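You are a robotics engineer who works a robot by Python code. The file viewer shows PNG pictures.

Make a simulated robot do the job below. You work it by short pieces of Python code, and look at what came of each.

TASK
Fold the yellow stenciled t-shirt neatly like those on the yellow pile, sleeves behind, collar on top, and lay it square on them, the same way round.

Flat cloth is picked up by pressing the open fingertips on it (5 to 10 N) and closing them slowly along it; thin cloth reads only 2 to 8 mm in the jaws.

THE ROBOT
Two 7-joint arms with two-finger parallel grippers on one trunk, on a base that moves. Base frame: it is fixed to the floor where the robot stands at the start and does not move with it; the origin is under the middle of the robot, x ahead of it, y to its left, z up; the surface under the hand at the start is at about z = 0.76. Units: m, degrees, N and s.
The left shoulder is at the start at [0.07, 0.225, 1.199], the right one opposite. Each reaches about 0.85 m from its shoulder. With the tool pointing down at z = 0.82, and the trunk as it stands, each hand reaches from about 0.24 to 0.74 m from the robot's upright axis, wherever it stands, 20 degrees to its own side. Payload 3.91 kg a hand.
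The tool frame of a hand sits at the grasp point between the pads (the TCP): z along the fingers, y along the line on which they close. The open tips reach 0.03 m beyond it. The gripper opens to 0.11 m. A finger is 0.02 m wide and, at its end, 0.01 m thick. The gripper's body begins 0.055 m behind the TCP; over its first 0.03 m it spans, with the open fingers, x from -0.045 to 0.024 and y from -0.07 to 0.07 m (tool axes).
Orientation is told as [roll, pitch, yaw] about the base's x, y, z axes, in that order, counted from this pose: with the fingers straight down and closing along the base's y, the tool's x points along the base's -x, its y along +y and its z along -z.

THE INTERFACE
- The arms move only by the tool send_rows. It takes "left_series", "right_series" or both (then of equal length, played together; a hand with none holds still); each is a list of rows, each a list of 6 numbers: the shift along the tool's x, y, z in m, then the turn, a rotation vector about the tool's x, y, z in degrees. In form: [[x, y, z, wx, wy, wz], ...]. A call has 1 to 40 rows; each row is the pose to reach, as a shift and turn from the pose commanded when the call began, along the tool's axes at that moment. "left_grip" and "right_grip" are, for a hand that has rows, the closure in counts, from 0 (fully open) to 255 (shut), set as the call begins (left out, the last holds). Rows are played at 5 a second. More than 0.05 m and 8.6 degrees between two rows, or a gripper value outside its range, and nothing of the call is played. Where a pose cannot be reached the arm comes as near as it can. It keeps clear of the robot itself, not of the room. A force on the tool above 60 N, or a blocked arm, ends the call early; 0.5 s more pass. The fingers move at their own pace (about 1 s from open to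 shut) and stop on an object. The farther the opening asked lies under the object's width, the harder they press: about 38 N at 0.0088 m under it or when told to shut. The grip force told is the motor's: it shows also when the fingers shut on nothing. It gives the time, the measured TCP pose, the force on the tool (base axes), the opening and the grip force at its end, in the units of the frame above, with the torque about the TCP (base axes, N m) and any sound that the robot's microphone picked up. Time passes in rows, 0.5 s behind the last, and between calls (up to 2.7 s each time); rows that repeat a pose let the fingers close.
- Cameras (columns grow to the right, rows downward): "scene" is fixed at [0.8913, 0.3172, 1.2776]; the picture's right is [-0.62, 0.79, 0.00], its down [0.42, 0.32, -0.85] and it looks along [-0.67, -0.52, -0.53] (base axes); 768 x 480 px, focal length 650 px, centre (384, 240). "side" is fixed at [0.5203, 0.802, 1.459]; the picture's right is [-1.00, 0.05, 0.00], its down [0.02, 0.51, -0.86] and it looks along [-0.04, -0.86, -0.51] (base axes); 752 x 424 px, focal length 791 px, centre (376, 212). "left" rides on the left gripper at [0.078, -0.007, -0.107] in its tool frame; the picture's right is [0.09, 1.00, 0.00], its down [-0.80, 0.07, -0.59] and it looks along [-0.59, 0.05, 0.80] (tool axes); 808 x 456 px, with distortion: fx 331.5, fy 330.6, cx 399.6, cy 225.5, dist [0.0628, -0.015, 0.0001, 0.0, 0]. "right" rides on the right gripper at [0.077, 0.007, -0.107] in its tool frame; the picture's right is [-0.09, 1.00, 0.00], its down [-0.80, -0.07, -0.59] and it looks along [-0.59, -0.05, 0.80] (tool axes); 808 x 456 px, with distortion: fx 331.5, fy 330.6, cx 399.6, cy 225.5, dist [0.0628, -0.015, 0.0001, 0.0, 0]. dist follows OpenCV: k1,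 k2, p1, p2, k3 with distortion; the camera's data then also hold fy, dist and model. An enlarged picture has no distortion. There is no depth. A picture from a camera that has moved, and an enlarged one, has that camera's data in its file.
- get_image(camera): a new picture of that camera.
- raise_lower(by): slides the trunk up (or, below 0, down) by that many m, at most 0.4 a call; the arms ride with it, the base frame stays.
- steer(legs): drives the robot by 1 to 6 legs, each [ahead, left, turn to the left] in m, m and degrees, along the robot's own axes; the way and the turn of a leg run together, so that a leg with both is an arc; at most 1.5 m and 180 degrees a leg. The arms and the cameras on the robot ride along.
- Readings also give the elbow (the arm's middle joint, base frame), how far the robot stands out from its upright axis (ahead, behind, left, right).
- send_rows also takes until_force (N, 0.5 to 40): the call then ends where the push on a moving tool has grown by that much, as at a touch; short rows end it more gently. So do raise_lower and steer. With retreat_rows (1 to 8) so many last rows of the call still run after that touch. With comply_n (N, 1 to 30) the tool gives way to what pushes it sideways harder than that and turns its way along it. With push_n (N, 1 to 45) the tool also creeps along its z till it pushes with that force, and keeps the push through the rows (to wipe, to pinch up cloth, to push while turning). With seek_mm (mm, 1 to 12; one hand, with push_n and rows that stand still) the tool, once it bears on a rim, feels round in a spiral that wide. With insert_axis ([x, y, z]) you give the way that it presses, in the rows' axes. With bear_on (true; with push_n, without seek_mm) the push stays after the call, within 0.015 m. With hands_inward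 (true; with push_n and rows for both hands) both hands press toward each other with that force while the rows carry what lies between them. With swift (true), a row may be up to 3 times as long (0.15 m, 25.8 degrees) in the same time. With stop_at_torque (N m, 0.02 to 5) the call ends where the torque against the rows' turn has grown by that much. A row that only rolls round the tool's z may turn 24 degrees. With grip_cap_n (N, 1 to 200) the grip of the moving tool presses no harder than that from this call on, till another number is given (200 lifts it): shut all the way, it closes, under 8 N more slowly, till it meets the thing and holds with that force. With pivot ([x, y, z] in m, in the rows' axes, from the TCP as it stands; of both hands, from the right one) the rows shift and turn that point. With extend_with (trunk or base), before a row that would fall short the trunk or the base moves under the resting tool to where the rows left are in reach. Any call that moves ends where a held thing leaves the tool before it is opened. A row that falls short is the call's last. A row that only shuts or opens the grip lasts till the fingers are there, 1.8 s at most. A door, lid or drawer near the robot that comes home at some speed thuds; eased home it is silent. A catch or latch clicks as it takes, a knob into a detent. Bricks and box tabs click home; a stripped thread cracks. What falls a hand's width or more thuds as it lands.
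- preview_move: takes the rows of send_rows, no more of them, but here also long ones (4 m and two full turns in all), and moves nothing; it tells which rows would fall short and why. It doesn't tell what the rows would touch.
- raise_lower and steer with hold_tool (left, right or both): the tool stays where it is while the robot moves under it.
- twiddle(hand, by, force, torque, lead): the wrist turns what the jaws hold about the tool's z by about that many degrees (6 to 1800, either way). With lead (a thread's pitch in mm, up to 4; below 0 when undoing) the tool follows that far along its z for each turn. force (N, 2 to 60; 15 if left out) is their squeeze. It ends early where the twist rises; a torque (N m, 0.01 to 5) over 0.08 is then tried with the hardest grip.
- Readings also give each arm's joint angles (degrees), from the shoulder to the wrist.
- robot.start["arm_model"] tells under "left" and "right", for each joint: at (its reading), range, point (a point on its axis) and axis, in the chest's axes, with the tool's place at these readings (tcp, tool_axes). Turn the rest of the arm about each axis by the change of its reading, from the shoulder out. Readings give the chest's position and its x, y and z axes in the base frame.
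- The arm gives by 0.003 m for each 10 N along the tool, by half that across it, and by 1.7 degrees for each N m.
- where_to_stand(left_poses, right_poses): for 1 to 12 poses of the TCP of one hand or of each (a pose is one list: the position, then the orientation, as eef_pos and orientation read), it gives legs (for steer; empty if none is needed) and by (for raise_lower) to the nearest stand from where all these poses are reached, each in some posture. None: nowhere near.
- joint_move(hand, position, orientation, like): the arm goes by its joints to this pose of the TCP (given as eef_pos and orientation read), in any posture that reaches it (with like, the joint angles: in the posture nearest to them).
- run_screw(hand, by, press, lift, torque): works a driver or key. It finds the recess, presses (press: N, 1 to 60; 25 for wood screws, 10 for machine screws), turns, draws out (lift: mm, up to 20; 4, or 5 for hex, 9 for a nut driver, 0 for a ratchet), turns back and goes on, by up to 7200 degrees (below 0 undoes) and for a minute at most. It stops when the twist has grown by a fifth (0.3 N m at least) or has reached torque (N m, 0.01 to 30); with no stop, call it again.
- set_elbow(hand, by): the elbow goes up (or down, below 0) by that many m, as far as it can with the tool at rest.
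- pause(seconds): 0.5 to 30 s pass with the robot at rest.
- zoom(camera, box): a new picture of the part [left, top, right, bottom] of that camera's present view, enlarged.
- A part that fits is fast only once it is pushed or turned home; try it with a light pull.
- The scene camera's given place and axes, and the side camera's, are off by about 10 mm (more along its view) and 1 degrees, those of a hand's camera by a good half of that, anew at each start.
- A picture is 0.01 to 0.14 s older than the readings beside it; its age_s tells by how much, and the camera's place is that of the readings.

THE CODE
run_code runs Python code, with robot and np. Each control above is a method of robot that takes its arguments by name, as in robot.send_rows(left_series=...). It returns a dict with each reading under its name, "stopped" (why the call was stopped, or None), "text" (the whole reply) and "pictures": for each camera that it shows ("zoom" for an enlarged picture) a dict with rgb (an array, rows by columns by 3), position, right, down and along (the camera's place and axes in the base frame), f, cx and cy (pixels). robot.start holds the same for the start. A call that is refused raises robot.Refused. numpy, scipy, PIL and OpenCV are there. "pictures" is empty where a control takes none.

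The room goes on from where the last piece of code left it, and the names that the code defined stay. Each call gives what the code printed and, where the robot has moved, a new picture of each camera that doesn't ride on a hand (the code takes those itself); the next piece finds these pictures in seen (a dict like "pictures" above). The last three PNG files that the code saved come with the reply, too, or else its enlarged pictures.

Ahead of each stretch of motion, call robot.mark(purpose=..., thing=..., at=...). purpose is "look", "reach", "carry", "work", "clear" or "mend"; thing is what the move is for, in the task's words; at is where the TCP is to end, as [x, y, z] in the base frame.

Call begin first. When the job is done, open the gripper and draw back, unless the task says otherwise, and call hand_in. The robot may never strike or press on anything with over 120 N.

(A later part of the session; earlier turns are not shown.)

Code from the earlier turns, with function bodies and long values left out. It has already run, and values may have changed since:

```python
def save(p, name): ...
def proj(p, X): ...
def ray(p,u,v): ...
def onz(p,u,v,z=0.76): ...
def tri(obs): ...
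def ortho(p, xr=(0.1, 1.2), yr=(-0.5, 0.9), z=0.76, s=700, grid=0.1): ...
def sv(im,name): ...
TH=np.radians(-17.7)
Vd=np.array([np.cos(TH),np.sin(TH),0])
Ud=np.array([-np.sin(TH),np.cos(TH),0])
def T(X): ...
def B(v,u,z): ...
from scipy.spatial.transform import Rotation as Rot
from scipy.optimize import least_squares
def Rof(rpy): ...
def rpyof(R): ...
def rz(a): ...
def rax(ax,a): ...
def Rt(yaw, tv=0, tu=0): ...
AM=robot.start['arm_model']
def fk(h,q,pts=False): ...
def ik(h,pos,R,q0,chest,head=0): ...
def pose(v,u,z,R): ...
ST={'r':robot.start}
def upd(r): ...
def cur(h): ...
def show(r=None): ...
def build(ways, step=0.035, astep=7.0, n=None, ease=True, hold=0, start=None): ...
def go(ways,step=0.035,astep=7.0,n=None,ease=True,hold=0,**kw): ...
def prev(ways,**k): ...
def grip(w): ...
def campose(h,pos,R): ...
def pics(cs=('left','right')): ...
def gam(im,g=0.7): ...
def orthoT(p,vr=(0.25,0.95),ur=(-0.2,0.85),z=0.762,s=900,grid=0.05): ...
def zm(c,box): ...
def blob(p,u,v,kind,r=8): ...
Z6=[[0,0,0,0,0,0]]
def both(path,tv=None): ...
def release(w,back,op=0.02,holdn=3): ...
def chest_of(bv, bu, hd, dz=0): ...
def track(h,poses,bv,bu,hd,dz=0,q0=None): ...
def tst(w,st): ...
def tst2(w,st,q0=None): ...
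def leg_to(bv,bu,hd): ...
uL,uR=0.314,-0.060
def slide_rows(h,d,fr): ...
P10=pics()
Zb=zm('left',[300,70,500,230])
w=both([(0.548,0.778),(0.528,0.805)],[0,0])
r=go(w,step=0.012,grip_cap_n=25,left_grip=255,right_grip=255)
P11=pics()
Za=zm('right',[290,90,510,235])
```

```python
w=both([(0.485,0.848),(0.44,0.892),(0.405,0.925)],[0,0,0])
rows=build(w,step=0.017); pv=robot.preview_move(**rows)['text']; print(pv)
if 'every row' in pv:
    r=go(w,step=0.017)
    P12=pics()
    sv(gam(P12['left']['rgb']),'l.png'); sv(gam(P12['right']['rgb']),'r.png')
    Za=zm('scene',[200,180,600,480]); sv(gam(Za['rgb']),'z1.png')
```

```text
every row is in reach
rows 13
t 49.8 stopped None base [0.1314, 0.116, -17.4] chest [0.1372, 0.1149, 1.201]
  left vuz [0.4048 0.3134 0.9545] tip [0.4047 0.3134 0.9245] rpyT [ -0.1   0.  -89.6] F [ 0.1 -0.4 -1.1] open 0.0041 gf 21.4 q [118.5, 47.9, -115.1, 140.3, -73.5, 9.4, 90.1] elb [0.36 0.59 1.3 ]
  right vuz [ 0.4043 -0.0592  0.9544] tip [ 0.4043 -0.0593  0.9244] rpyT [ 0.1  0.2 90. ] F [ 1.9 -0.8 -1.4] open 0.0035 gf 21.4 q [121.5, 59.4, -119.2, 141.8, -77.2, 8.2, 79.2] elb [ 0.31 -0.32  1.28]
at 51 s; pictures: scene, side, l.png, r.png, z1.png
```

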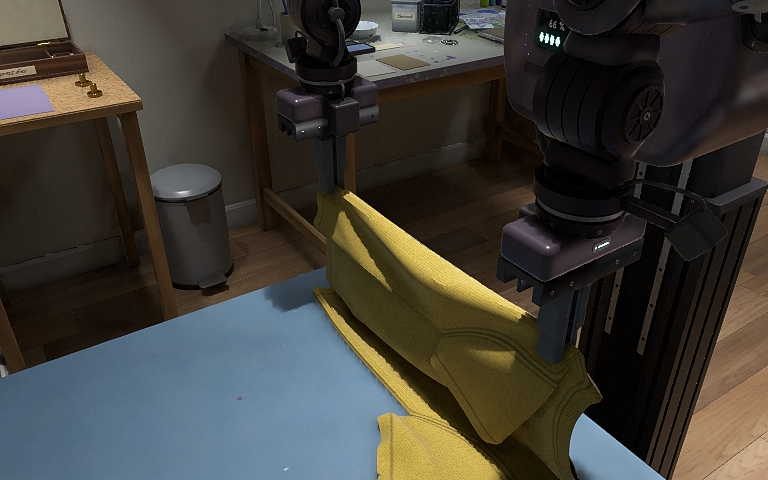

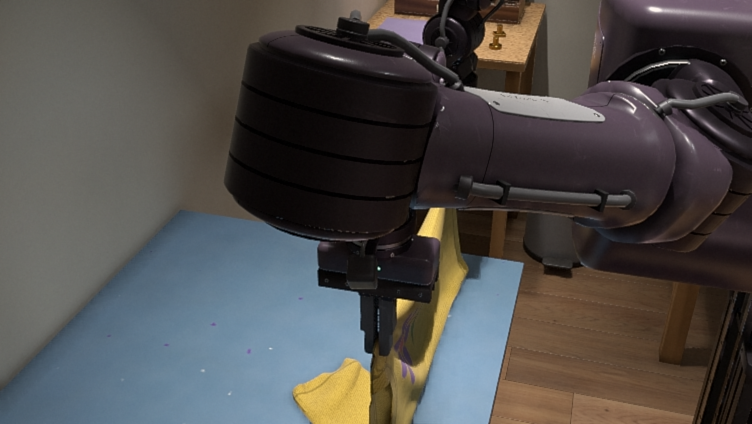

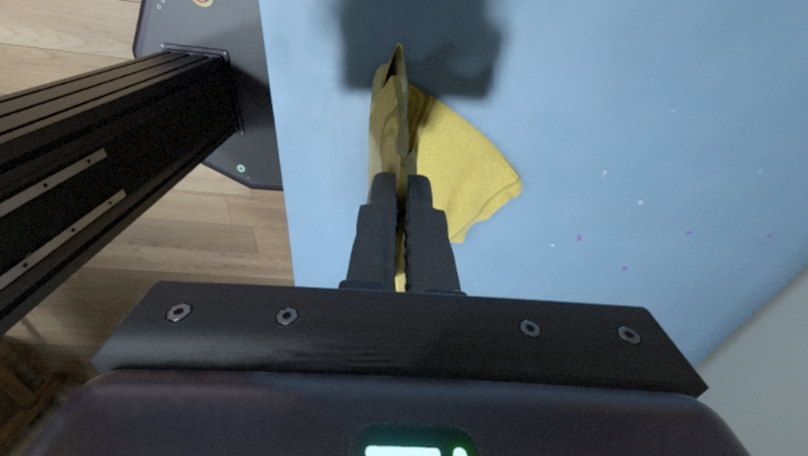

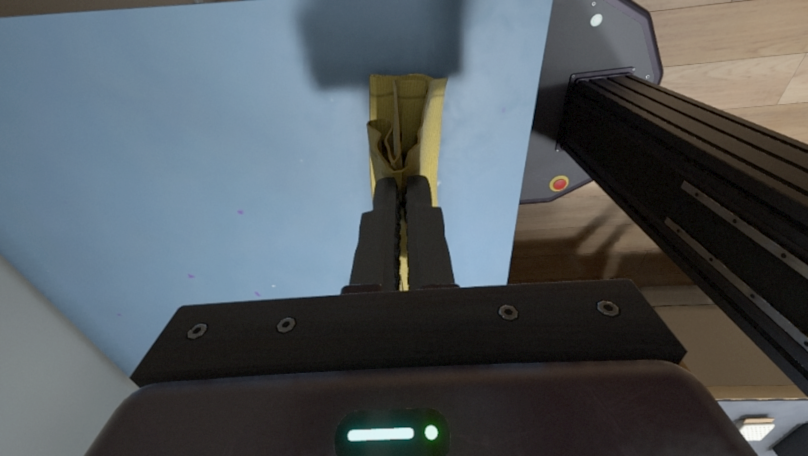

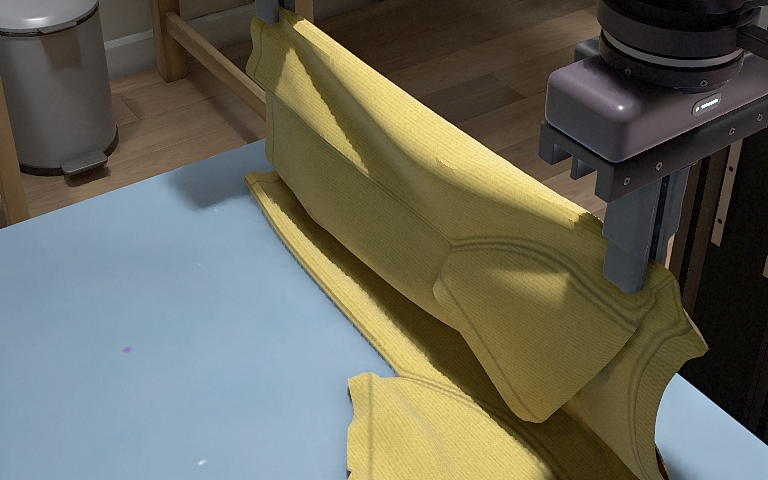

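```python
Za=zm('right',[330,60,480,200]); sv(gam(Za['rgb'],0.5),'z1.png')
Zb=zm('scene',[290,175,470,400]); sv(gam(Zb['rgb'],0.6),'z2.png')
Zc=zm('left',[330,30,540,250]); sv(gam(Zc['rgb'],0.6),'z3.png')
```

```text
at 51 s; pictures: z1.png, z2.png, z3.png
```

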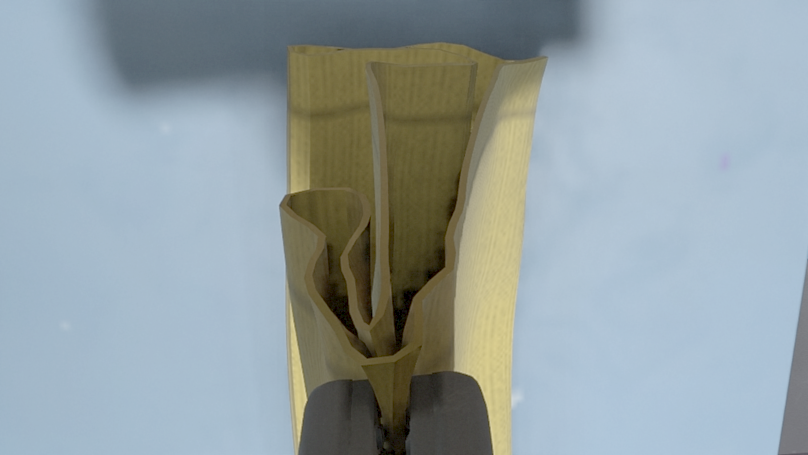

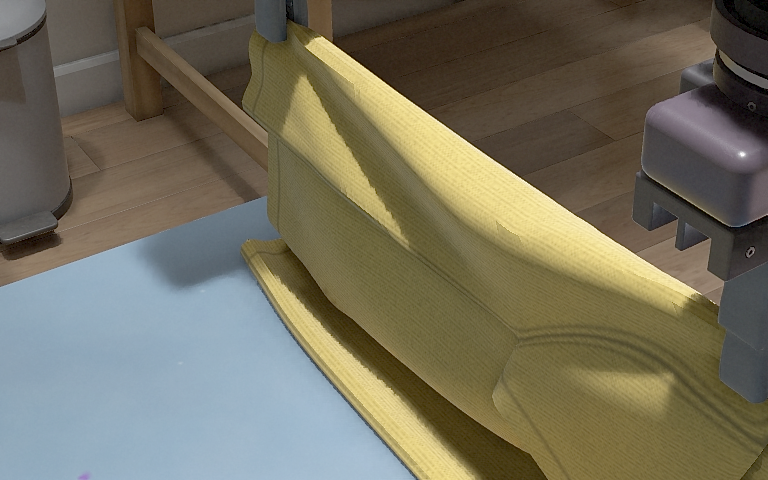

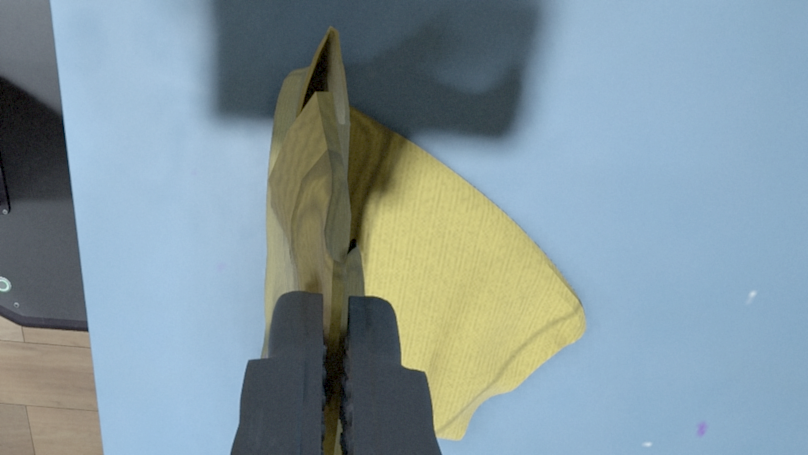

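```python
S=seen['scene']
print('flap edge hem',T(onz(Za,289,47,0.765)).round(3),'outer',T(onz(Za,546,58,0.79)).round(3),T(onz(Za,546,58,0.78)).round(3))
print('near sleeve tip',T(onz(Zc,585,325,0.765)).round(3), 'low tip',T(onz(Zc,460,438,0.765)).round(3))
for q in [(314,291),(405,410),(380,417)]: print('scene',q,T(onz(S,*q,0.765)).round(3))
for z in [0.77,0.78,0.79,0.80,0.81]: print(z,T(onz(S,495,443,z)).round(3))
w=both([(0.412,0.908),(0.465,0.853),(0.505,0.812),(0.535,0.785),(0.55,0.776)],[-3,-14,-24,-31,-33]); prev(w,step=0.016)
```

```text
flap edge hem [ 0.427 -0.075  0.765] outer [ 0.366 -0.072  0.79 ] [ 0.364 -0.07   0.78 ]
near sleeve tip [0.535 0.232 0.765] low tip [0.489 0.156 0.765]
scene (314, 291) [ 0.436 -0.056  0.765]
scene (405, 410) [0.46  0.183 0.765]
scene (380, 417) [0.487 0.177 0.765]
0.77 [0.415 0.272 0.77 ]
0.78 [0.422 0.278 0.78 ]
0.79 [0.428 0.284 0.79 ]
0.8 [0.435 0.29  0.8  ]
0.81 [0.442 0.296 0.81 ]
17 rows: every row is in reach
at 51 s; pictures: scene, side
```

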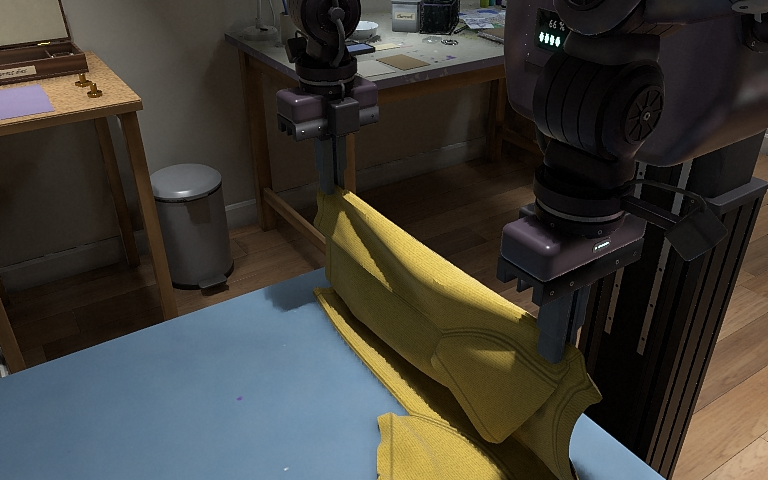

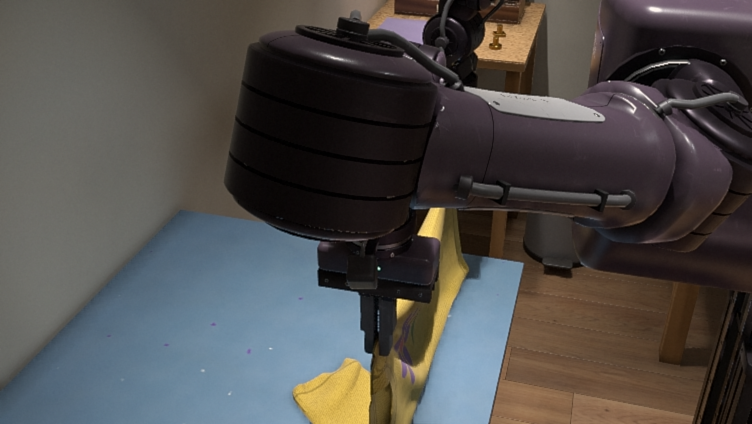

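```python
w=both([(0.414,0.908),(0.466,0.854),(0.505,0.813),(0.533,0.786),(0.547,0.776)],[-3,-14,-24,-31,-33])
robot.mark(purpose='work',thing='yellow stenciled t-shirt',at=list(map(float,w['left'][-1][0])))
r=go(w,step=0.015)
P13=pics()
sv(gam(P13['left']['rgb']),'l.png'); sv(gam(P13['right']['rgb']),'r.png')
Za=zm('right',[350,90,650,240]); sv(gam(Za['rgb'],0.55),'z1.png')
```

```text
rows 18
t 55.7 stopped None base [0.1314, 0.116, -17.4] chest [0.1397, 0.1143, 1.2016]
  left vuz [0.5641 0.314  0.8009] tip [0.548  0.314  0.7756] rpyT [-32.6   0.  -90.2] F [1.6 0.4 2.8] open 0.0041 gf 21.1 q [90.1, 7.6, -136.2, 56.1, -75.3, 48.9, 41.1] elb [0.46 0.4  1.19]
  right vuz [ 0.5634 -0.06    0.8022] tip [ 0.5472 -0.0601  0.777 ] rpyT [32.8  0.1 90.2] F [-1.4 -0.6  0.8] open 0.0035 gf 20.6 q [90.3, 13.1, -136.2, 56.7, -77.7, 46.4, 35.2] elb [ 0.46 -0.13  1.19]
at 56 s; pictures: scene, side, l.png, r.png, z1.png
```

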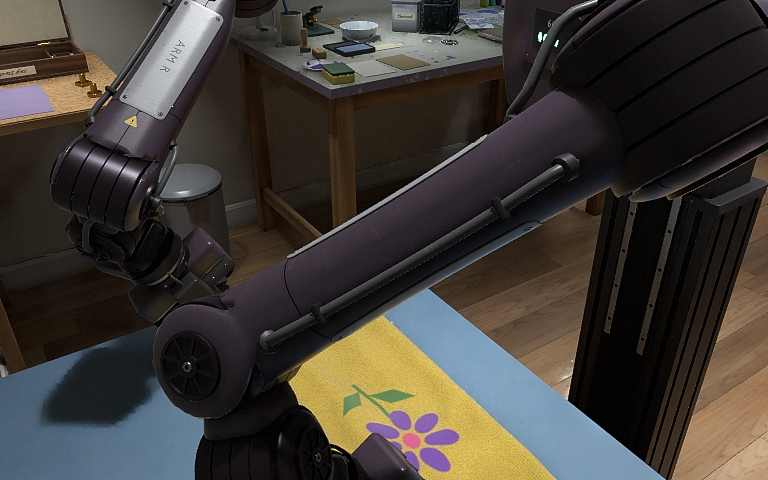

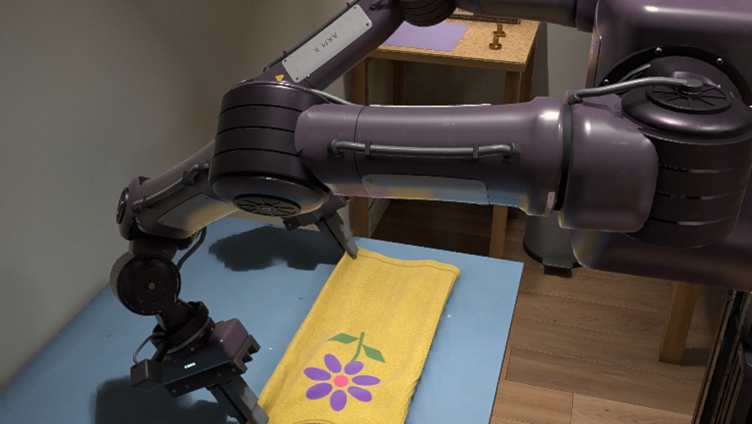

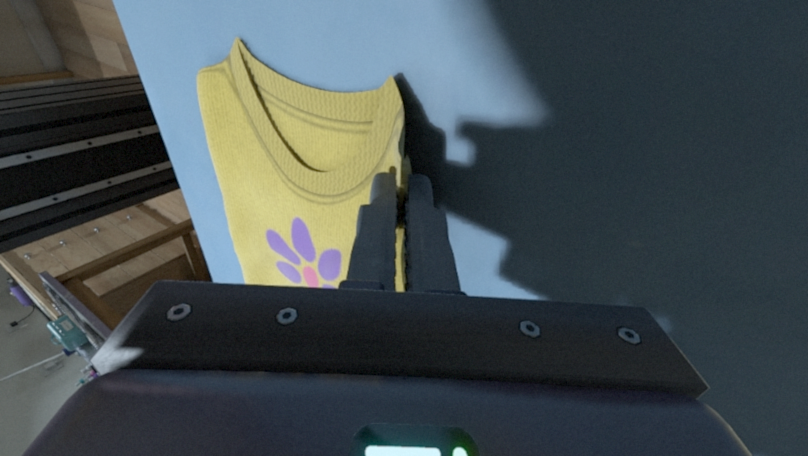

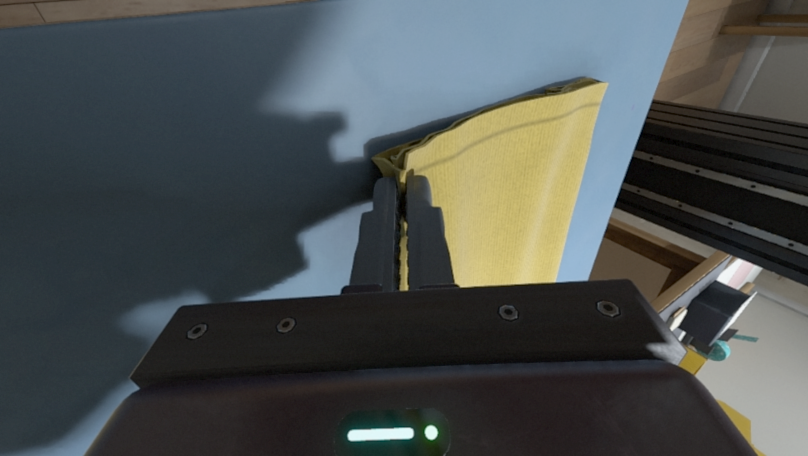

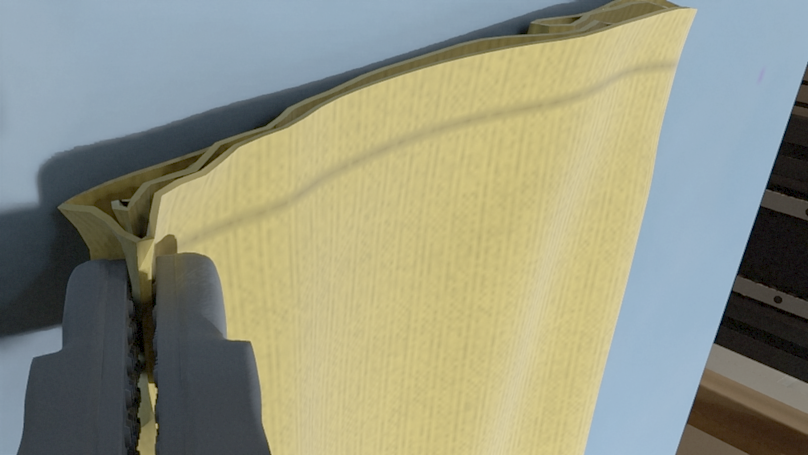

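```python
back=B(0.03,0,0.04)
rows={}
for h in ['left','right']:
    p0,Rc=cur(h); rr=[[0]*6]*3
    for f,t in [(0.12,0),(0.35,2),(0.65,7),(1.0,13)]:
        R=Rt(-90 if h=='left' else 90,-33+t); tip=p0+0.03*Rc[:,2]+back*f; p=tip-0.03*R[:,2]
        rr=rr+[[float(x) for x in np.r_[Rc.T@(p-p0),np.degrees(Rot.from_matrix(Rc.T@R).as_rotvec())]]]
    rows[h+'_series']=rr
pv=robot.preview_move(**rows)['text']; print(pv)
if 'every row' in pv:
    robot.mark(purpose='clear',thing='yellow stenciled t-shirt',at=list(map(float,cur('left')[0]+back)))
    r=upd(robot.send_rows(**rows,left_grip=grip(0.02),right_grip=grip(0.02))); show(r)
    P14=pics(('left','right','side','scene'))
    sv(gam(P14['left']['rgb']),'l.png'); sv(gam(P14['right']['rgb']),'r.png')
    sv(np.vstack([np.hstack([gam(orthoT(P14['left'],(0.32,0.62),(0.12,0.42),s=1500,grid=0.02,z=0.77)),gam(orthoT(P14['right'],(0.32,0.62),(-0.13,0.12),s=1500,grid=0.02,z=0.77))]),gam(orthoT(P14['side'],(0.32,0.62),(-0.13,0.42),s=1500,grid=0.02,z=0.77))[:,:824]] ) if False else np.hstack([gam(orthoT(P14['left'],(0.32,0.62),(0.12,0.42),s=1500,grid=0.02,z=0.77)),gam(orthoT(P14['right'],(0.32,0.62),(-0.13,0.12),s=1500,grid=0.02,z=0.77))]),'o.png')
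```

```text
every row is in reach
t 58.8 stopped None base [0.1314, 0.116, -17.4] chest [0.1397, 0.1142, 1.2016]
  left vuz [0.5876 0.3143 0.8442] tip [0.5772 0.3143 0.816 ] rpyT [-20.2   0.1 -89.8] F [ 1.4 -0.1  1. ] open 0.02 gf 0.0 q [98.1, 18.3, -127.2, 72.1, -71.9, 33.5, 50.7] elb [0.45 0.46 1.23]
  right vuz [ 0.5876 -0.0606  0.8459] tip [ 0.5774 -0.0605  0.8177] rpyT [19.9 -0.2 90. ] F [-1.6  0.7 -1. ] open 0.0194 gf 0.0 q [98.7, 24.6, -127.7, 73.4, -73.3, 31.6, 44.9] elb [ 0.44 -0.18  1.23]
at 59 s; pictures: scene, side, l.png, r.png, o.png
```

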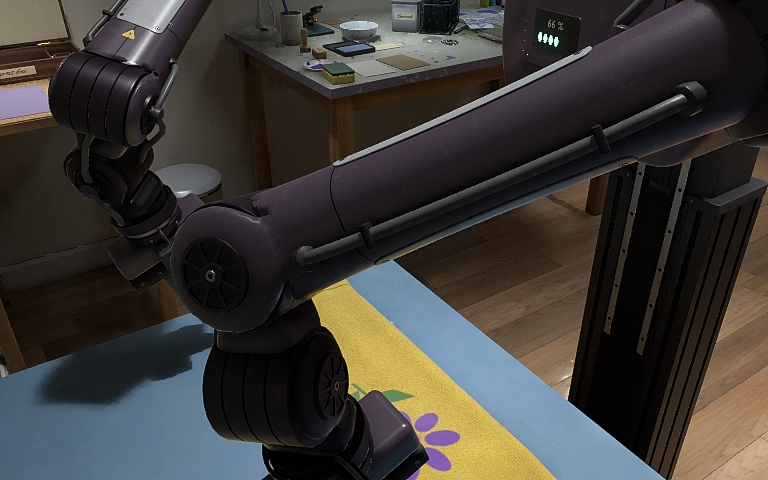

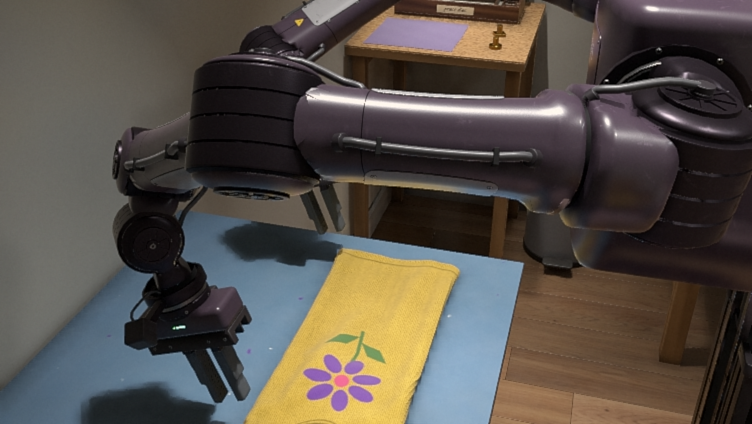

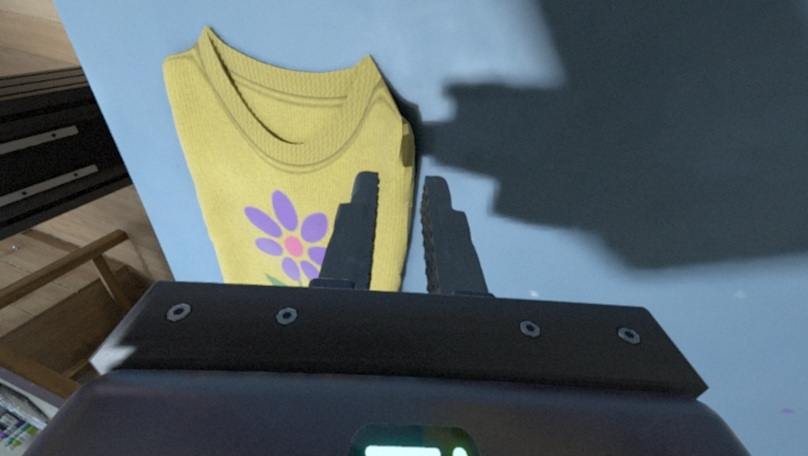

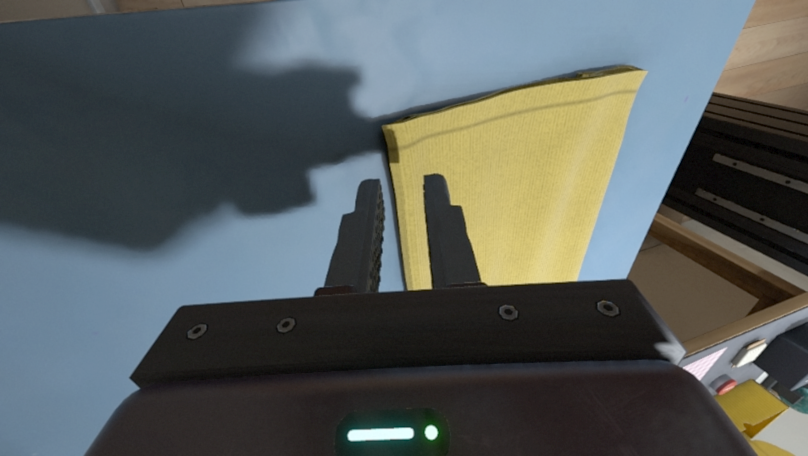

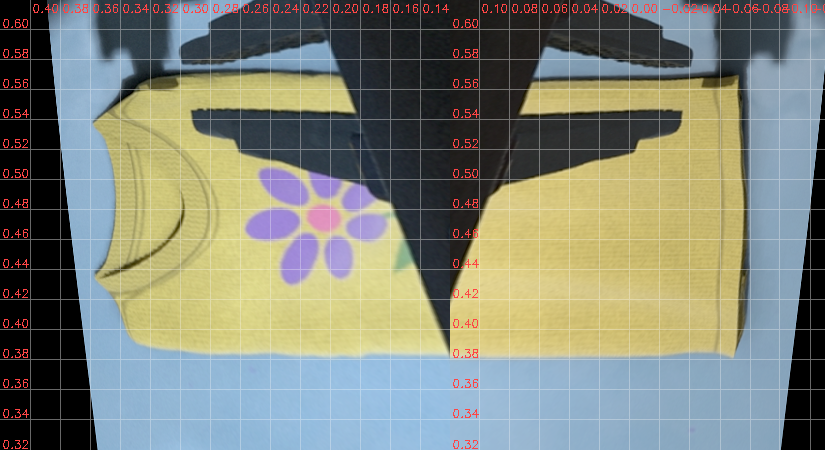

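```python
um=0.132; vN,vF=0.407,0.546
def tipR(v,u,z,R): return (B(v,u,z)-0.03*R[:,2],R)
w3={'left':[tipR(vN,um,0.83,Rt(-20)),tipR(vN,um,0.765,Rt(0)),tipR(vN,um,0.88,Rt(0)),tipR(vN,um+0.03,1.0,Rt(0))],
    'right':[tipR(vF,um,0.83,Rt(160)),tipR(vF,um,0.765,Rt(179.9)),tipR(vF,um,0.88,Rt(179.9)),tipR(vF,um+0.03,1.0,Rt(179.9))]}
def tst3(w,st,q0,idx=(1,-1)):
    print(st)
    for h in w:
        o=track(h,w[h],*st,q0=q0[h]); print('  ',h,np.round([x[0] for x in o],3),np.round([x[1] for x in o],1),*[o[i][2].round() for i in idx])
q0={'left':[100,30,-110,110,-70,10,140],'right':[90,30,-110,90,-70,10,-30]}
for st in [(0.09,0.15,15,0),(0.09,0.15,25,0),(0.09,0.15,25,0.1),(0.09,0.15,35,0.1),(0.05,0.12,25,0.05),(0.05,0.12,25,0.12),(0.02,0.08,20,0.08),(0.0,0.0,17.7,0.05)]:
    tst3(w3,st,q0)
uc=0.631; hw=(vF-vN)/2
def lay(path):
    return {h:[tipR(v,uc+s*hw,z,Rt(y,t)) for v,z,t in path] for h,s,y in [('left',1,-90),('right',-1,90)]}
w4=lay([(0.70,1.03,25),(0.815,1.02,40),(0.74,0.90,45),(0.655,0.82,52)])
q1={'left':[100,20,-120,70,-60,10,60],'right':[90,30,-110,70,-60,10,60]}
for st in [(0.2,0.225,30,0),(0.2,0.225,38,0),(0.2,0.225,30,0.08),(0.24,0.23,35,0),(0.24,0.23,35,0.08),(0.16,0.22,32,0)]:
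    tst3(w4,st,q1)
```

```text
(0.09, 0.15, 15, 0)
   left [0.    0.004 0.029 0.035] [0.  0.9 6.6 7.6] [ 70.  -4. -99.  92. -82. -20. 170.] [113.   3. -93. 104. -82.  27. 170.]
   right [0. 0. 0. 0.] [0. 0. 0. 0.] [  87.   33. -113.  101.  -66.   -7.   -8.] [ 117.   31. -105.  108.  -82.   22.    1.]
(0.09, 0.15, 25, 0)
   left [0.    0.    0.014 0.018] [0.  0.  3.  3.9] [  81.  -18. -110.   87.  -72.   -8.  170.] [114.  -8. -91.  99. -82.  25. 170.]
   right [0. 0. 0. 0.] [0. 0. 0. 0.] [  87.   48. -115.  110.  -65.  -11.   -5.] [ 123.   45. -111.  119.  -82.   22.    6.]
(0.09, 0.15, 25, 0.1)
   left [0.    0.    0.    0.013] [0. 0. 0. 3.] [  66.  -19. -118.   72.  -65.  -15.  158.] [ 95.  -9. -96.  99. -82.   6. 170.]
   right [0. 0. 0. 0.] [0. 0. 0. 0.] [  76.   41. -119.   96.  -52.  -14.  -12.] [ 101.   47. -105.  117.  -81.    4.    5.]
(0.09, 0.15, 35, 0.1)
   left [0.005 0.    0.009 0.   ] [1.3 0.  2.  0. ] [ 42. -21. -92.  58. -77. -46. 129.] [ 97. -20. -95.  94. -82.   6. 169.]
   right [0. 0. 0. 0.] [0. 0. 0. 0.] [  75.   56. -122.  104.  -48.  -18.  -11.] [ 105.   63. -109.  126.  -82.    3.    7.]
(0.05, 0.12, 25, 0.05)
   left [0. 0. 0. 0.] [0. 0. 0. 0.] [  78.  -17. -117.   77.  -65.   -6.  160.] [105.  -5. -94.  98. -82.  14. 169.]
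   right [0. 0. 0. 0.] [0. 0. 0. 0.] [  82.   39. -116.   93.  -59.   -8.  -11.] [ 110.   40. -107.  106.  -82.   14.    0.]
(0.05, 0.12, 25, 0.12)
   left [0. 0. 0. 0.] [0. 0. 0. 0.] [  66.  -18. -120.   64.  -61.  -11.  151.] [ 93.  -6. -97.  95. -82.   3. 166.]
   right [0. 0. 0. 0.] [0. 0. 0. 0.] [  74.   33. -118.   82.  -51.   -9.  -16.] [  98.   40. -105.  104.  -79.    3.   -2.]
(0.02, 0.08, 20, 0.08)
   left [0. 0. 0. 0.] [0. 0. 0. 0.] [  75.   -7. -117.   75.  -62.   -8.  153.] [100.   5. -97.  99. -82.   9. 164.]
   right [0. 0. 0. 0.] [0. 0. 0. 0.] [  78.   20. -116.   71.  -58.   -2.  -17.] [ 101.   24. -103.   86.  -82.   11.   -8.]
(0.0, 0.0, 17.7, 0.05)
   left [0. 0. 0. 0.] [0. 0. 0. 0.] [  81.    9. -116.   84.  -62.   -6.  149.] [ 106.   20. -100.  103.  -82.   14.  155.]
   right [0. 0. 0. 0.] [0. 0. 0. 0.] [  79.    1. -117.   50.  -63.    8.  -19.] [ 104.    2. -108.   60.  -82.   21.  -14.]
(0.2, 0.225, 30, 0)
   left [0. 0. 0. 0.] [0. 0. 0. 0.] [ 107.   24. -115.   62.  -40.   13.   19.] [  88.   54. -127.   95.    1.  -11.    3.]
   right [0. 0. 0. 0.] [0. 0. 0. 0.] [ 111.  -17. -126.   46.  -75.    3.   92.] [ 56. -17. -76.  49. -82. -92.  88.]
(0.2, 0.225, 38, 0)
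   left [0. 0. 0. 0.] [0. 0. 0. 0.] [ 104.    8. -116.   48.  -38.   20.   19.] [  87.   41. -126.   89.   -1.   -9.    6.]
   right [0.    0.    0.    0.009] [0.  0.  0.  2.4] [ 116.   -4. -129.   62.  -75.    2.  100.] [  90.  -21. -132.   65.  -82.  -24.  131.]
(0.2, 0.225, 30, 0.08)
   left [0. 0. 0. 0.] [0. 0. 0. 0.] [ 101.   23. -121.   62.  -30.   10.   21.] [  79.   45. -132.   83.   12.  -10.    4.]
   right [0. 0. 0. 0.] [0. 0. 0. 0.] [ 100.  -16. -122.   43.  -73.   -9.   91.] [ 58. -21. -99.  39. -62. -73.  83.]
(0.24, 0.23, 35, 0)
   left [0. 0. 0. 0.] [0. 0. 0. 0.] [ 108.   24. -114.   69.  -40.   11.   20.] [  88.   53. -127.   99.    1.  -12.    0.]
   right [0.    0.    0.    0.023] [0.  0.  0.  6.5] [ 118.   -9. -127.   66.  -76.    4.  106.] [  90.  -21. -127.   70.  -82.  -28.  132.]
(0.24, 0.23, 35, 0.08)
   left [0. 0. 0. 0.] [0. 0. 0. 0.] [ 102.   22. -120.   68.  -31.    8.   21.] [  79.   44. -133.   86.   13.  -10.    1.]
   right [0. 0. 0. 0.] [0. 0. 0. 0.] [ 106.   -8. -124.   63.  -75.   -8.  106.] [  57.  -21. -100.   41.  -82.  -72.  106.]
(0.16, 0.22, 32, 0)
   left [0. 0. 0. 0.] [0. 0. 0. 0.] [ 103.    9. -119.   41.  -38.   23.   18.] [  88.   43. -127.   86.   -0.   -8.    8.]
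   right [0.    0.    0.    0.002] [0.  0.  0.  0.3] [ 106.  -15. -125.   35.  -74.    1.   83.] [  76.  -21. -112.   45.  -82.  -48.  107.]
at 59 s; pictures: none, as the robot has not moved
```

```python
def pair(cv,cu,z,a,t=0,splay=0):
    # centre of the two fingertips, a: turn of the pair (0 at the grasp, -90 on the pile), t: lean toward the collar half's side
    out={}
    for h,s,y in [('left',-1,0),('right',1,180)]:
        Ra=rz(a); R=Ra@rax(Vd,t)@rax(Ud,s*splay)@Rt(y); tip=B(cv,cu,z)+Ra@(s*hw*Vd); out[h]=(tip-0.03*R[:,2],R)
    return out
def seq(L): 
    o=[pair(*a) for a in L]; return {h:[x[h] for x in o] for h in ['left','right']}
cv=(vN+vF)/2
print(np.abs(pair(0.8,uc,1,-90,40)['left'][1]-Rt(-90,40)).max(), T(pair(0.8,uc,1,-90,0)['left'][0]))
w3=seq([(cv,um,0.82,0),(cv,um,0.763,0),(cv,um+0.02,0.86,0),(cv+0.01,um+0.06,0.96,-3),(cv+0.04,um+0.12,1.02,-25,5),(cv+0.1,0.40,1.04,-70,15)])
for st in [(0.09,0.15,22,0.1),(0.09,0.15,25,0.1),(0.09,0.15,25,0.13),(0.09,0.15,28,0.12),(0.07,0.14,25,0.1)]:
    tst3(w3,st,q0,(1,3,-1))
w4=lay([(0.70,1.03,25),(0.815,1.02,38),(0.74,0.90,42),(0.655,0.82,46),(0.61,0.87,40)])
for st in [(0.21,0.23,25,0.1),(0.23,0.235,25,0.1),(0.21,0.23,22,0.1),(0.21,0.23,25,0.03),(0.21,0.23,28,0.12)]:
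    tst3(w4,st,q1,(1,3,4))
def PL(l): return [list(map(float,np.r_[p,rpyof(R)])) for p,R in l]
print(robot.where_to_stand(left_poses=PL(w3['left'][:4]),right_poses=PL(w3['right'][:4]))['text'])
print(robot.where_to_stand(left_poses=PL(w4['left']),right_poses=PL(w4['right']))['text'])
```

```text
3.885780586188048e-16 [0.8    0.7005 1.03  ]
(0.09, 0.15, 22, 0.1)
   left [0. 0. 0. 0. 0. 0.] [0. 0. 0. 0. 0. 0.] [  70.  -18. -122.   75.  -61.  -12.  164.] [ 90.  -1. -98. 104. -82.  -2. 170.] [ 112.   31. -115.  101.  -68.    3.   67.]
   right [0. 0. 0. 0. 0. 0.] [0. 0. 0. 0. 0. 0.] [  75.   37. -118.   93.  -54.  -14.  -14.] [  95.   36. -105.  106.  -77.    1.    5.] [ 99.  14. -97.  88. -82.  -6.  75.]
(0.09, 0.15, 25, 0.1)
   left [0. 0. 0. 0. 0. 0.] [0. 0. 0. 0. 0. 0.] [  69.  -21. -122.   73.  -62.  -12.  161.] [ 91.  -4. -99. 102. -80.  -1. 168.] [ 112.   26. -114.   98.  -67.    4.   66.]
   right [0. 0. 0. 0. 0. 0.] [0. 0. 0. 0. 0. 0.] [  74.   41. -118.   96.  -53.  -15.  -13.] [  95.   41. -106.  109.  -77.    0.    6.] [100.  19. -98.  91. -82.  -5.  78.]
(0.09, 0.15, 25, 0.13)
   left [0. 0. 0. 0. 0. 0.] [0. 0. 0. 0. 0. 0.] [  63.  -21. -122.   66.  -60.  -14.  156.] [  86.   -4. -101.   99.  -80.   -5.  166.] [ 107.   26. -113.   97.  -67.   -0.   65.]
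   right [0. 0. 0. 0. 0. 0.] [0. 0. 0. 0. 0. 0.] [  71.   39. -119.   91.  -49.  -15.  -15.] [  92.   40. -107.  107.  -74.   -3.    4.] [ 95.  19. -97.  90. -81. -10.  76.]
(0.09, 0.15, 28, 0.12)
   left [0. 0. 0. 0. 0. 0.] [0. 0. 0. 0. 0. 0.] [  59.  -21. -116.   64.  -65.  -20.  150.] [ 86.  -7. -99.  97. -82.  -5. 163.] [ 107.   22. -112.   94.  -67.    2.   64.]
   right [0. 0. 0. 0. 0. 0.] [0. 0. 0. 0. 0. 0.] [  72.   44. -119.   95.  -49.  -16.  -14.] [  94.   45. -107.  111.  -75.   -3.    6.] [ 97.  23. -98.  94. -82.  -9.  79.]
(0.07, 0.14, 25, 0.1)
   left [0. 0. 0. 0. 0. 0.] [0. 0. 0. 0. 0. 0.] [  70.  -21. -122.   70.  -61.   -9.  159.] [  93.   -4. -101.   99.  -78.    2.  164.] [ 110.   24. -114.   92.  -67.    5.   62.]
   right [0. 0. 0. 0. 0. 0.] [0. 0. 0. 0. 0. 0.] [  75.   39. -117.   91.  -53.  -12.  -14.] [  95.   39. -105.  104.  -77.    1.    3.] [ 98.  17. -97.  85. -82.  -6.  73.]
(0.21, 0.23, 25, 0.1)
   left [0. 0. 0. 0. 0.] [0. 0. 0. 0. 0.] [ 102.   32. -123.   69.  -31.    7.   22.] [  80.   50. -134.   86.    8.  -11.    6.] [  92.   61. -135.  101.   -7.  -12.    5.]
   right [0. 0. 0. 0. 0.] [0. 0. 0. 0. 0.] [  89.  -21. -101.   29.  -74.  -27.   74.] [ 53. -21. -93.  40. -45. -74.  62.] [ 48. -18. -75.  53. -60. -88.  65.]
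(0.23, 0.235, 25, 0.1)
   left [0. 0. 0. 0. 0.] [0. 0. 0. 0. 0.] [ 103.   36. -122.   76.  -32.    4.   22.] [  80.   53. -135.   90.    9.  -13.    4.] [  92.   65. -136.  105.   -6.  -14.    2.]
   right [0. 0. 0. 0. 0.] [0. 0. 0. 0. 0.] [  95.  -21. -115.   40.  -74.  -14.   88.] [ 52. -21. -93.  43. -50. -76.  67.] [ 45. -19. -74.  56. -62. -92.  66.]
(0.21, 0.23, 22, 0.1)
   left [0. 0. 0. 0. 0.] [0. 0. 0. 0. 0.] [ 103.   37. -123.   73.  -32.    5.   21.] [  80.   55. -135.   88.    9.  -12.    5.] [  92.   67. -135.  103.   -7.  -13.    3.]
   right [0.008 0.    0.    0.    0.   ] [1.5 0.  0.  0.  0. ] [ 79. -21. -70.  27. -65. -59.  50.] [ 49. -21. -91.  42. -27. -77.  42.] [ 44. -17. -78.  58. -34. -90.  39.]
(0.21, 0.23, 25, 0.03)
   left [0. 0. 0. 0. 0.] [0. 0. 0. 0. 0.] [ 106.   34. -115.   71.  -42.    8.   19.] [  87.   59. -128.   97.   -4.  -12.    3.] [  97.   70. -126.  109.  -21.  -12.    5.]
   right [0.001 0.    0.    0.    0.   ] [0.1 0.  0.  0.  0. ] [  97.  -21. -100.   30.  -80.  -22.   75.] [ 58. -21. -84.  46. -71. -79.  79.] [  42.  -21.  -57.   60.  -73. -105.   64.]
(0.21, 0.23, 28, 0.12)
   left [0. 0. 0. 0. 0.] [0. 0. 0. 0. 0.] [  99.   26. -123.   64.  -29.    8.   22.] [  77.   43. -134.   80.    9.  -10.    7.] [  89.   54. -136.   96.   -4.  -12.    6.]
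   right [0. 0. 0. 0. 0.] [0. 0. 0. 0. 0.] [  93.  -18. -119.   38.  -71.  -13.   87.] [ 54. -21. -98.  36. -49. -69.  70.] [ 52. -19. -82.  48. -71. -79.  81.]
legs: [[-0.075, 0.0, 0.0], [0.0, 0.0, 15.0]]
by: 0.0
legs: None
by: None
at 59 s; pictures: scene, side
```

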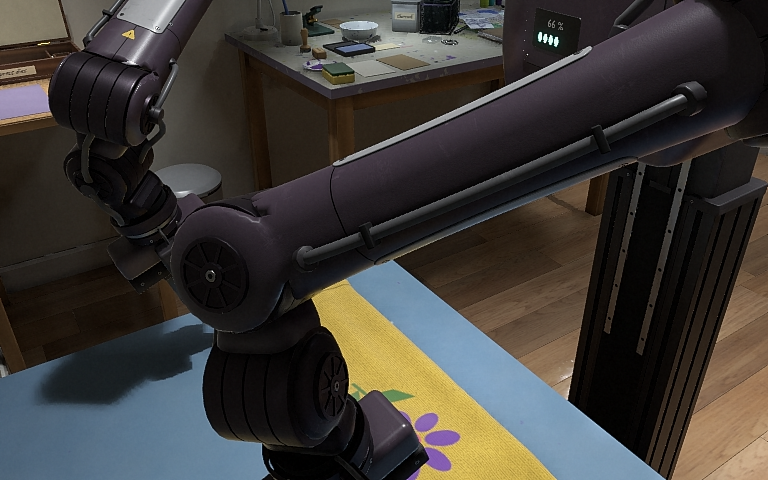

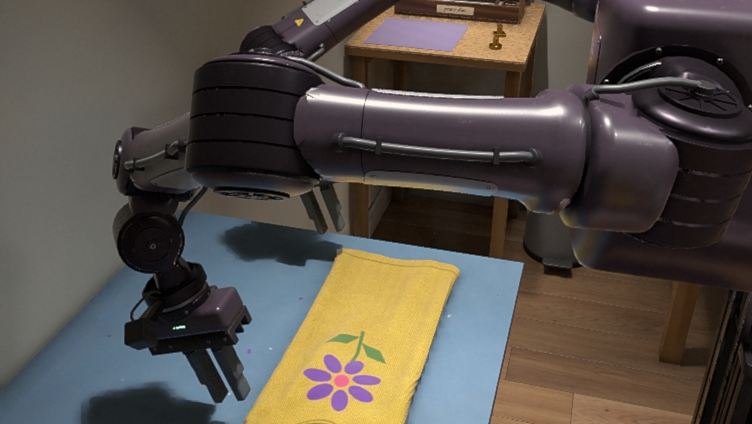

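```python
def wts(w):
    kw={h+'_poses':PL(w[h]) for h in w}
    r=robot.where_to_stand(**kw); lg=r.get('legs'); 
    if lg is None: return 'None'
    x,y,h=ST['r']['robot x, y, heading']; p=np.array([x,y,0.])
    for a,l,t in lg: p=p+rz(h)@np.array([a,l,0]); h+=t
    return 'v,u',T(p)[:2].round(3).tolist(),'hd',round(h-np.degrees(TH)),'by',r['by']
for p in [(0.70,1.03,25),(0.815,1.02,38),(0.74,0.90,42),(0.655,0.82,46),(0.655,0.82,33),(0.655,0.82,20),(0.61,0.87,40)]:
    w=lay([p]); print(p,wts(w),'| L',wts({'left':w['left']}),'| R',wts({'right':w['right']}))
print(wts(lay([(0.815,1.02,38),(0.655,0.82,46)])))
print(wts(lay([(0.815,1.02,38),(0.655,0.82,33)])))
print(wts(lay([(0.815,1.02,38),(0.74,0.90,35),(0.655,0.82,33)])))
```

```text
(0.7, 1.03, 25) ('v,u', [0.24, 0.226], 'hd', 30, 'by', 0.2) | L ('v,u', [0.09, 0.225], 'hd', 0, 'by', 0.0) | R ('v,u', [0.09, 0.225], 'hd', 60, 'by', 0.0)
(0.815, 1.02, 38) ('v,u', [0.24, 0.226], 'hd', 30, 'by', 0.0) | L ('v,u', [0.165, 0.226], 'hd', 0, 'by', 0.0) | R ('v,u', [0.09, 0.225], 'hd', 60, 'by', 0.0)
(0.74, 0.9, 42) ('v,u', [0.165, 0.226], 'hd', 30, 'by', -0.1) | L ('v,u', [0.09, 0.225], 'hd', 0, 'by', 0.0) | R ('v,u', [0.09, 0.225], 'hd', 60, 'by', 0.0)
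(0.655, 0.82, 46) ('v,u', [0.014, 0.3], 'hd', 30, 'by', -0.2) | L ('v,u', [0.09, 0.15], 'hd', 0, 'by', 0.0) | R ('v,u', [0.09, 0.15], 'hd', 60, 'by', -0.1)
(0.655, 0.82, 33) ('v,u', [0.165, 0.226], 'hd', 30, 'by', 0.0) | L ('v,u', [0.09, 0.15], 'hd', 0, 'by', 0.0) | R ('v,u', [0.09, 0.15], 'hd', 60, 'by', -0.1)
(0.655, 0.82, 20) ('v,u', [0.09, 0.225], 'hd', 30, 'by', -0.2) | L ('v,u', [0.09, 0.225], 'hd', 0, 'by', 0.0) | R ('v,u', [0.09, 0.225], 'hd', 60, 'by', 0.0)
(0.61, 0.87, 40) ('v,u', [0.014, 0.3], 'hd', 30, 'by', -0.1) | L ('v,u', [0.09, 0.15], 'hd', 0, 'by', 0.0) | R ('v,u', [0.014, 0.3], 'hd', 30, 'by', 0.0)
None
('v,u', [0.165, 0.226], 'hd', 30, 'by', 0.0)
None
at 59 s; pictures: scene, side
```

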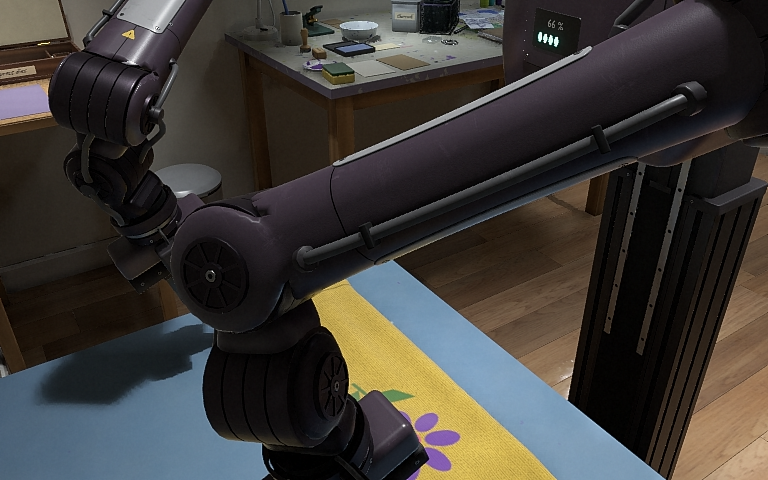

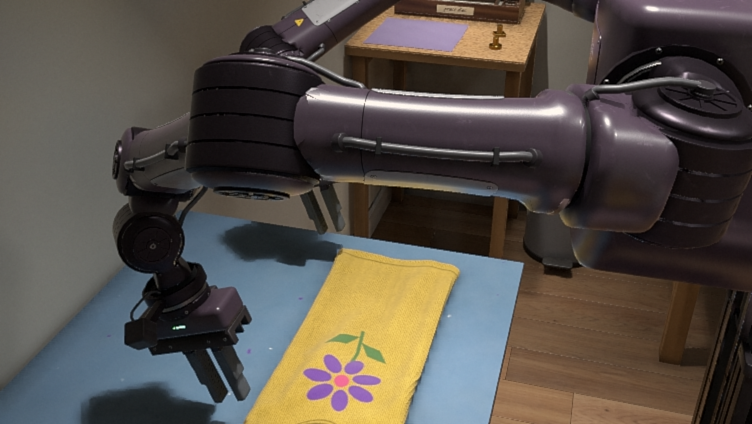

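```python
def ikm(h,pos,R,q0,chest,head,m):
    C=rz(head); pc=C.T@(pos-chest); Rc=C.T@R; rg=np.array(AM[h]['range'],float); lo,hi=rg[:,0]+m,rg[:,1]-m; lo[3]=28
    def f(q):
        p,RR=fk(h,q); return np.r_[(p-pc)*100,Rot.from_matrix(RR@Rc.T).as_rotvec()*30,(q-q0)*0.0005]
    s=least_squares(f,np.clip(q0,lo+.1,hi-.1),bounds=(lo,hi),max_nfev=30)
    return s.x,np.linalg.norm(s.fun[:6])/100
def score(w,st,q0,m=8):
    c,hh=chest_of(*st); E={}
    for h in w:
        q=np.array(q0[h],float); e=[]
        for p,R in w[h]:
            q,x=ikm(h,p,R,q,c,hh,m); e.append(x)
        E[h]=(np.round(e,3),q.round())
    return E
w4=lay([(0.815,1.02,35),(0.74,0.90,35),(0.655,0.82,36)])
res=[]
for bv in [0.17,0.21,0.245]:
  for hd in [28,33,38]:
    for dz in [-0.05,0.03,0.1]:
        E=score(w4,(bv,0.235,hd,dz),q1); res.append((max(E['left'][0].max(),E['right'][0].max()),(bv,hd,dz),E))
res.sort(key=lambda x:x[0])
for x in res: print(x[0],x[1],x[2]['left'][0],x[2]['right'][0],x[2]['right'][1])
```

```text
0.0 (0.17, 33, -0.05) [0. 0. 0.] [0. 0. 0.] [ 100.  -15. -123.   68.  -76.   -9.  117.]
0.0 (0.17, 33, 0.03) [0. 0. 0.] [0. 0. 0.] [  84.  -14. -119.   56.  -75.  -24.  109.]
0.0 (0.17, 33, 0.1) [0. 0. 0.] [0. 0. 0.] [  70.  -15. -112.   43.  -68.  -38.   95.]
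0.0 (0.17, 38, 0.03) [0. 0. 0.] [0. 0. 0.] [  88.   -9. -124.   65.  -74.  -20.  117.]
0.0 (0.21, 28, 0.1) [0. 0. 0.] [0. 0. 0.] [ 55. -15. -85.  45. -60. -68.  70.]
0.0 (0.21, 33, 0.1) [0. 0. 0.] [0. 0. 0.] [  66.  -15. -105.   46.  -73.  -47.   98.]
0.0 (0.21, 38, -0.05) [0. 0. 0.] [0. 0. 0.] [ 106.  -14. -128.   79.  -75.   -4.  130.]
0.0 (0.21, 38, 0.03) [0. 0. 0.] [0. 0. 0.] [  91.  -15. -127.   68.  -75.  -16.  125.]
0.0 (0.21, 38, 0.1) [0. 0. 0.] [0. 0. 0.] [  73.  -12. -117.   54.  -74.  -34.  112.]
0.0 (0.245, 33, 0.1) [0. 0. 0.] [0. 0. 0.] [ 60. -15. -95.  48. -76. -59.  96.]
0.003 (0.17, 38, -0.05) [0.003 0.    0.   ] [0. 0. 0.] [ 104.  -10. -127.   75.  -75.   -8.  123.]
0.004 (0.245, 28, 0.1) [0. 0. 0.] [0.001 0.004 0.   ] [ 50. -15. -81.  49. -59. -76.  68.]
0.004 (0.245, 38, 0.1) [0. 0. 0.] [0.    0.    0.004] [  74.  -15. -120.   57.  -76.  -32.  118.]
0.005 (0.17, 28, 0.1) [0. 0. 0.] [0.005 0.    0.   ] [ 59. -15. -89.  39. -57. -60.  68.]
0.005 (0.17, 38, 0.1) [0.005 0.    0.   ] [0. 0. 0.] [  75.  -10. -119.   52.  -70.  -31.  107.]
0.006 (0.17, 28, 0.03) [0. 0. 0.] [0.006 0.    0.   ] [ 66. -14. -85.  47. -76. -60.  82.]
0.012 (0.21, 33, 0.03) [0. 0. 0.] [0.    0.    0.012] [  86.  -15. -120.   64.  -76.  -24.  116.]
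0.012 (0.245, 38, -0.05) [0. 0. 0.] [0.    0.    0.012] [ 107.  -15. -125.   83.  -76.   -5.  134.]
0.012 (0.245, 38, 0.03) [0. 0. 0.] [0.    0.    0.012] [  91.  -15. -126.   73.  -76.  -17.  130.]
0.014 (0.21, 33, -0.05) [0. 0. 0.] [0.    0.    0.014] [ 103.  -15. -122.   75.  -76.   -9.  123.]
0.018 (0.17, 28, -0.05) [0. 0. 0.] [0.014 0.002 0.018] [  96.  -15. -117.   66.  -76.  -17.  110.]
0.023 (0.21, 28, 0.03) [0. 0. 0.] [0.003 0.005 0.023] [  74.  -15. -103.   55.  -76.  -43.   99.]
0.026 (0.245, 33, 0.03) [0. 0. 0.] [0.    0.    0.026] [  87.  -15. -120.   70.  -76.  -24.  121.]
0.028 (0.245, 33, -0.05) [0. 0. 0.] [0.    0.    0.028] [ 104.  -15. -121.   81.  -76.   -9.  128.]
0.031 (0.21, 28, -0.05) [0. 0. 0.] [0.01  0.007 0.031] [  99.  -15. -117.   73.  -76.  -16.  117.]
0.038 (0.245, 28, 0.03) [0. 0. 0.] [0.004 0.013 0.038] [  79.  -15. -110.   64.  -76.  -36.  109.]
0.044 (0.245, 28, -0.05) [0. 0. 0.] [0.009 0.014 0.044] [ 100.  -15. -116.   79.  -76.  -15.  121.]
at 59 s; pictures: none, as the robot has not moved
```

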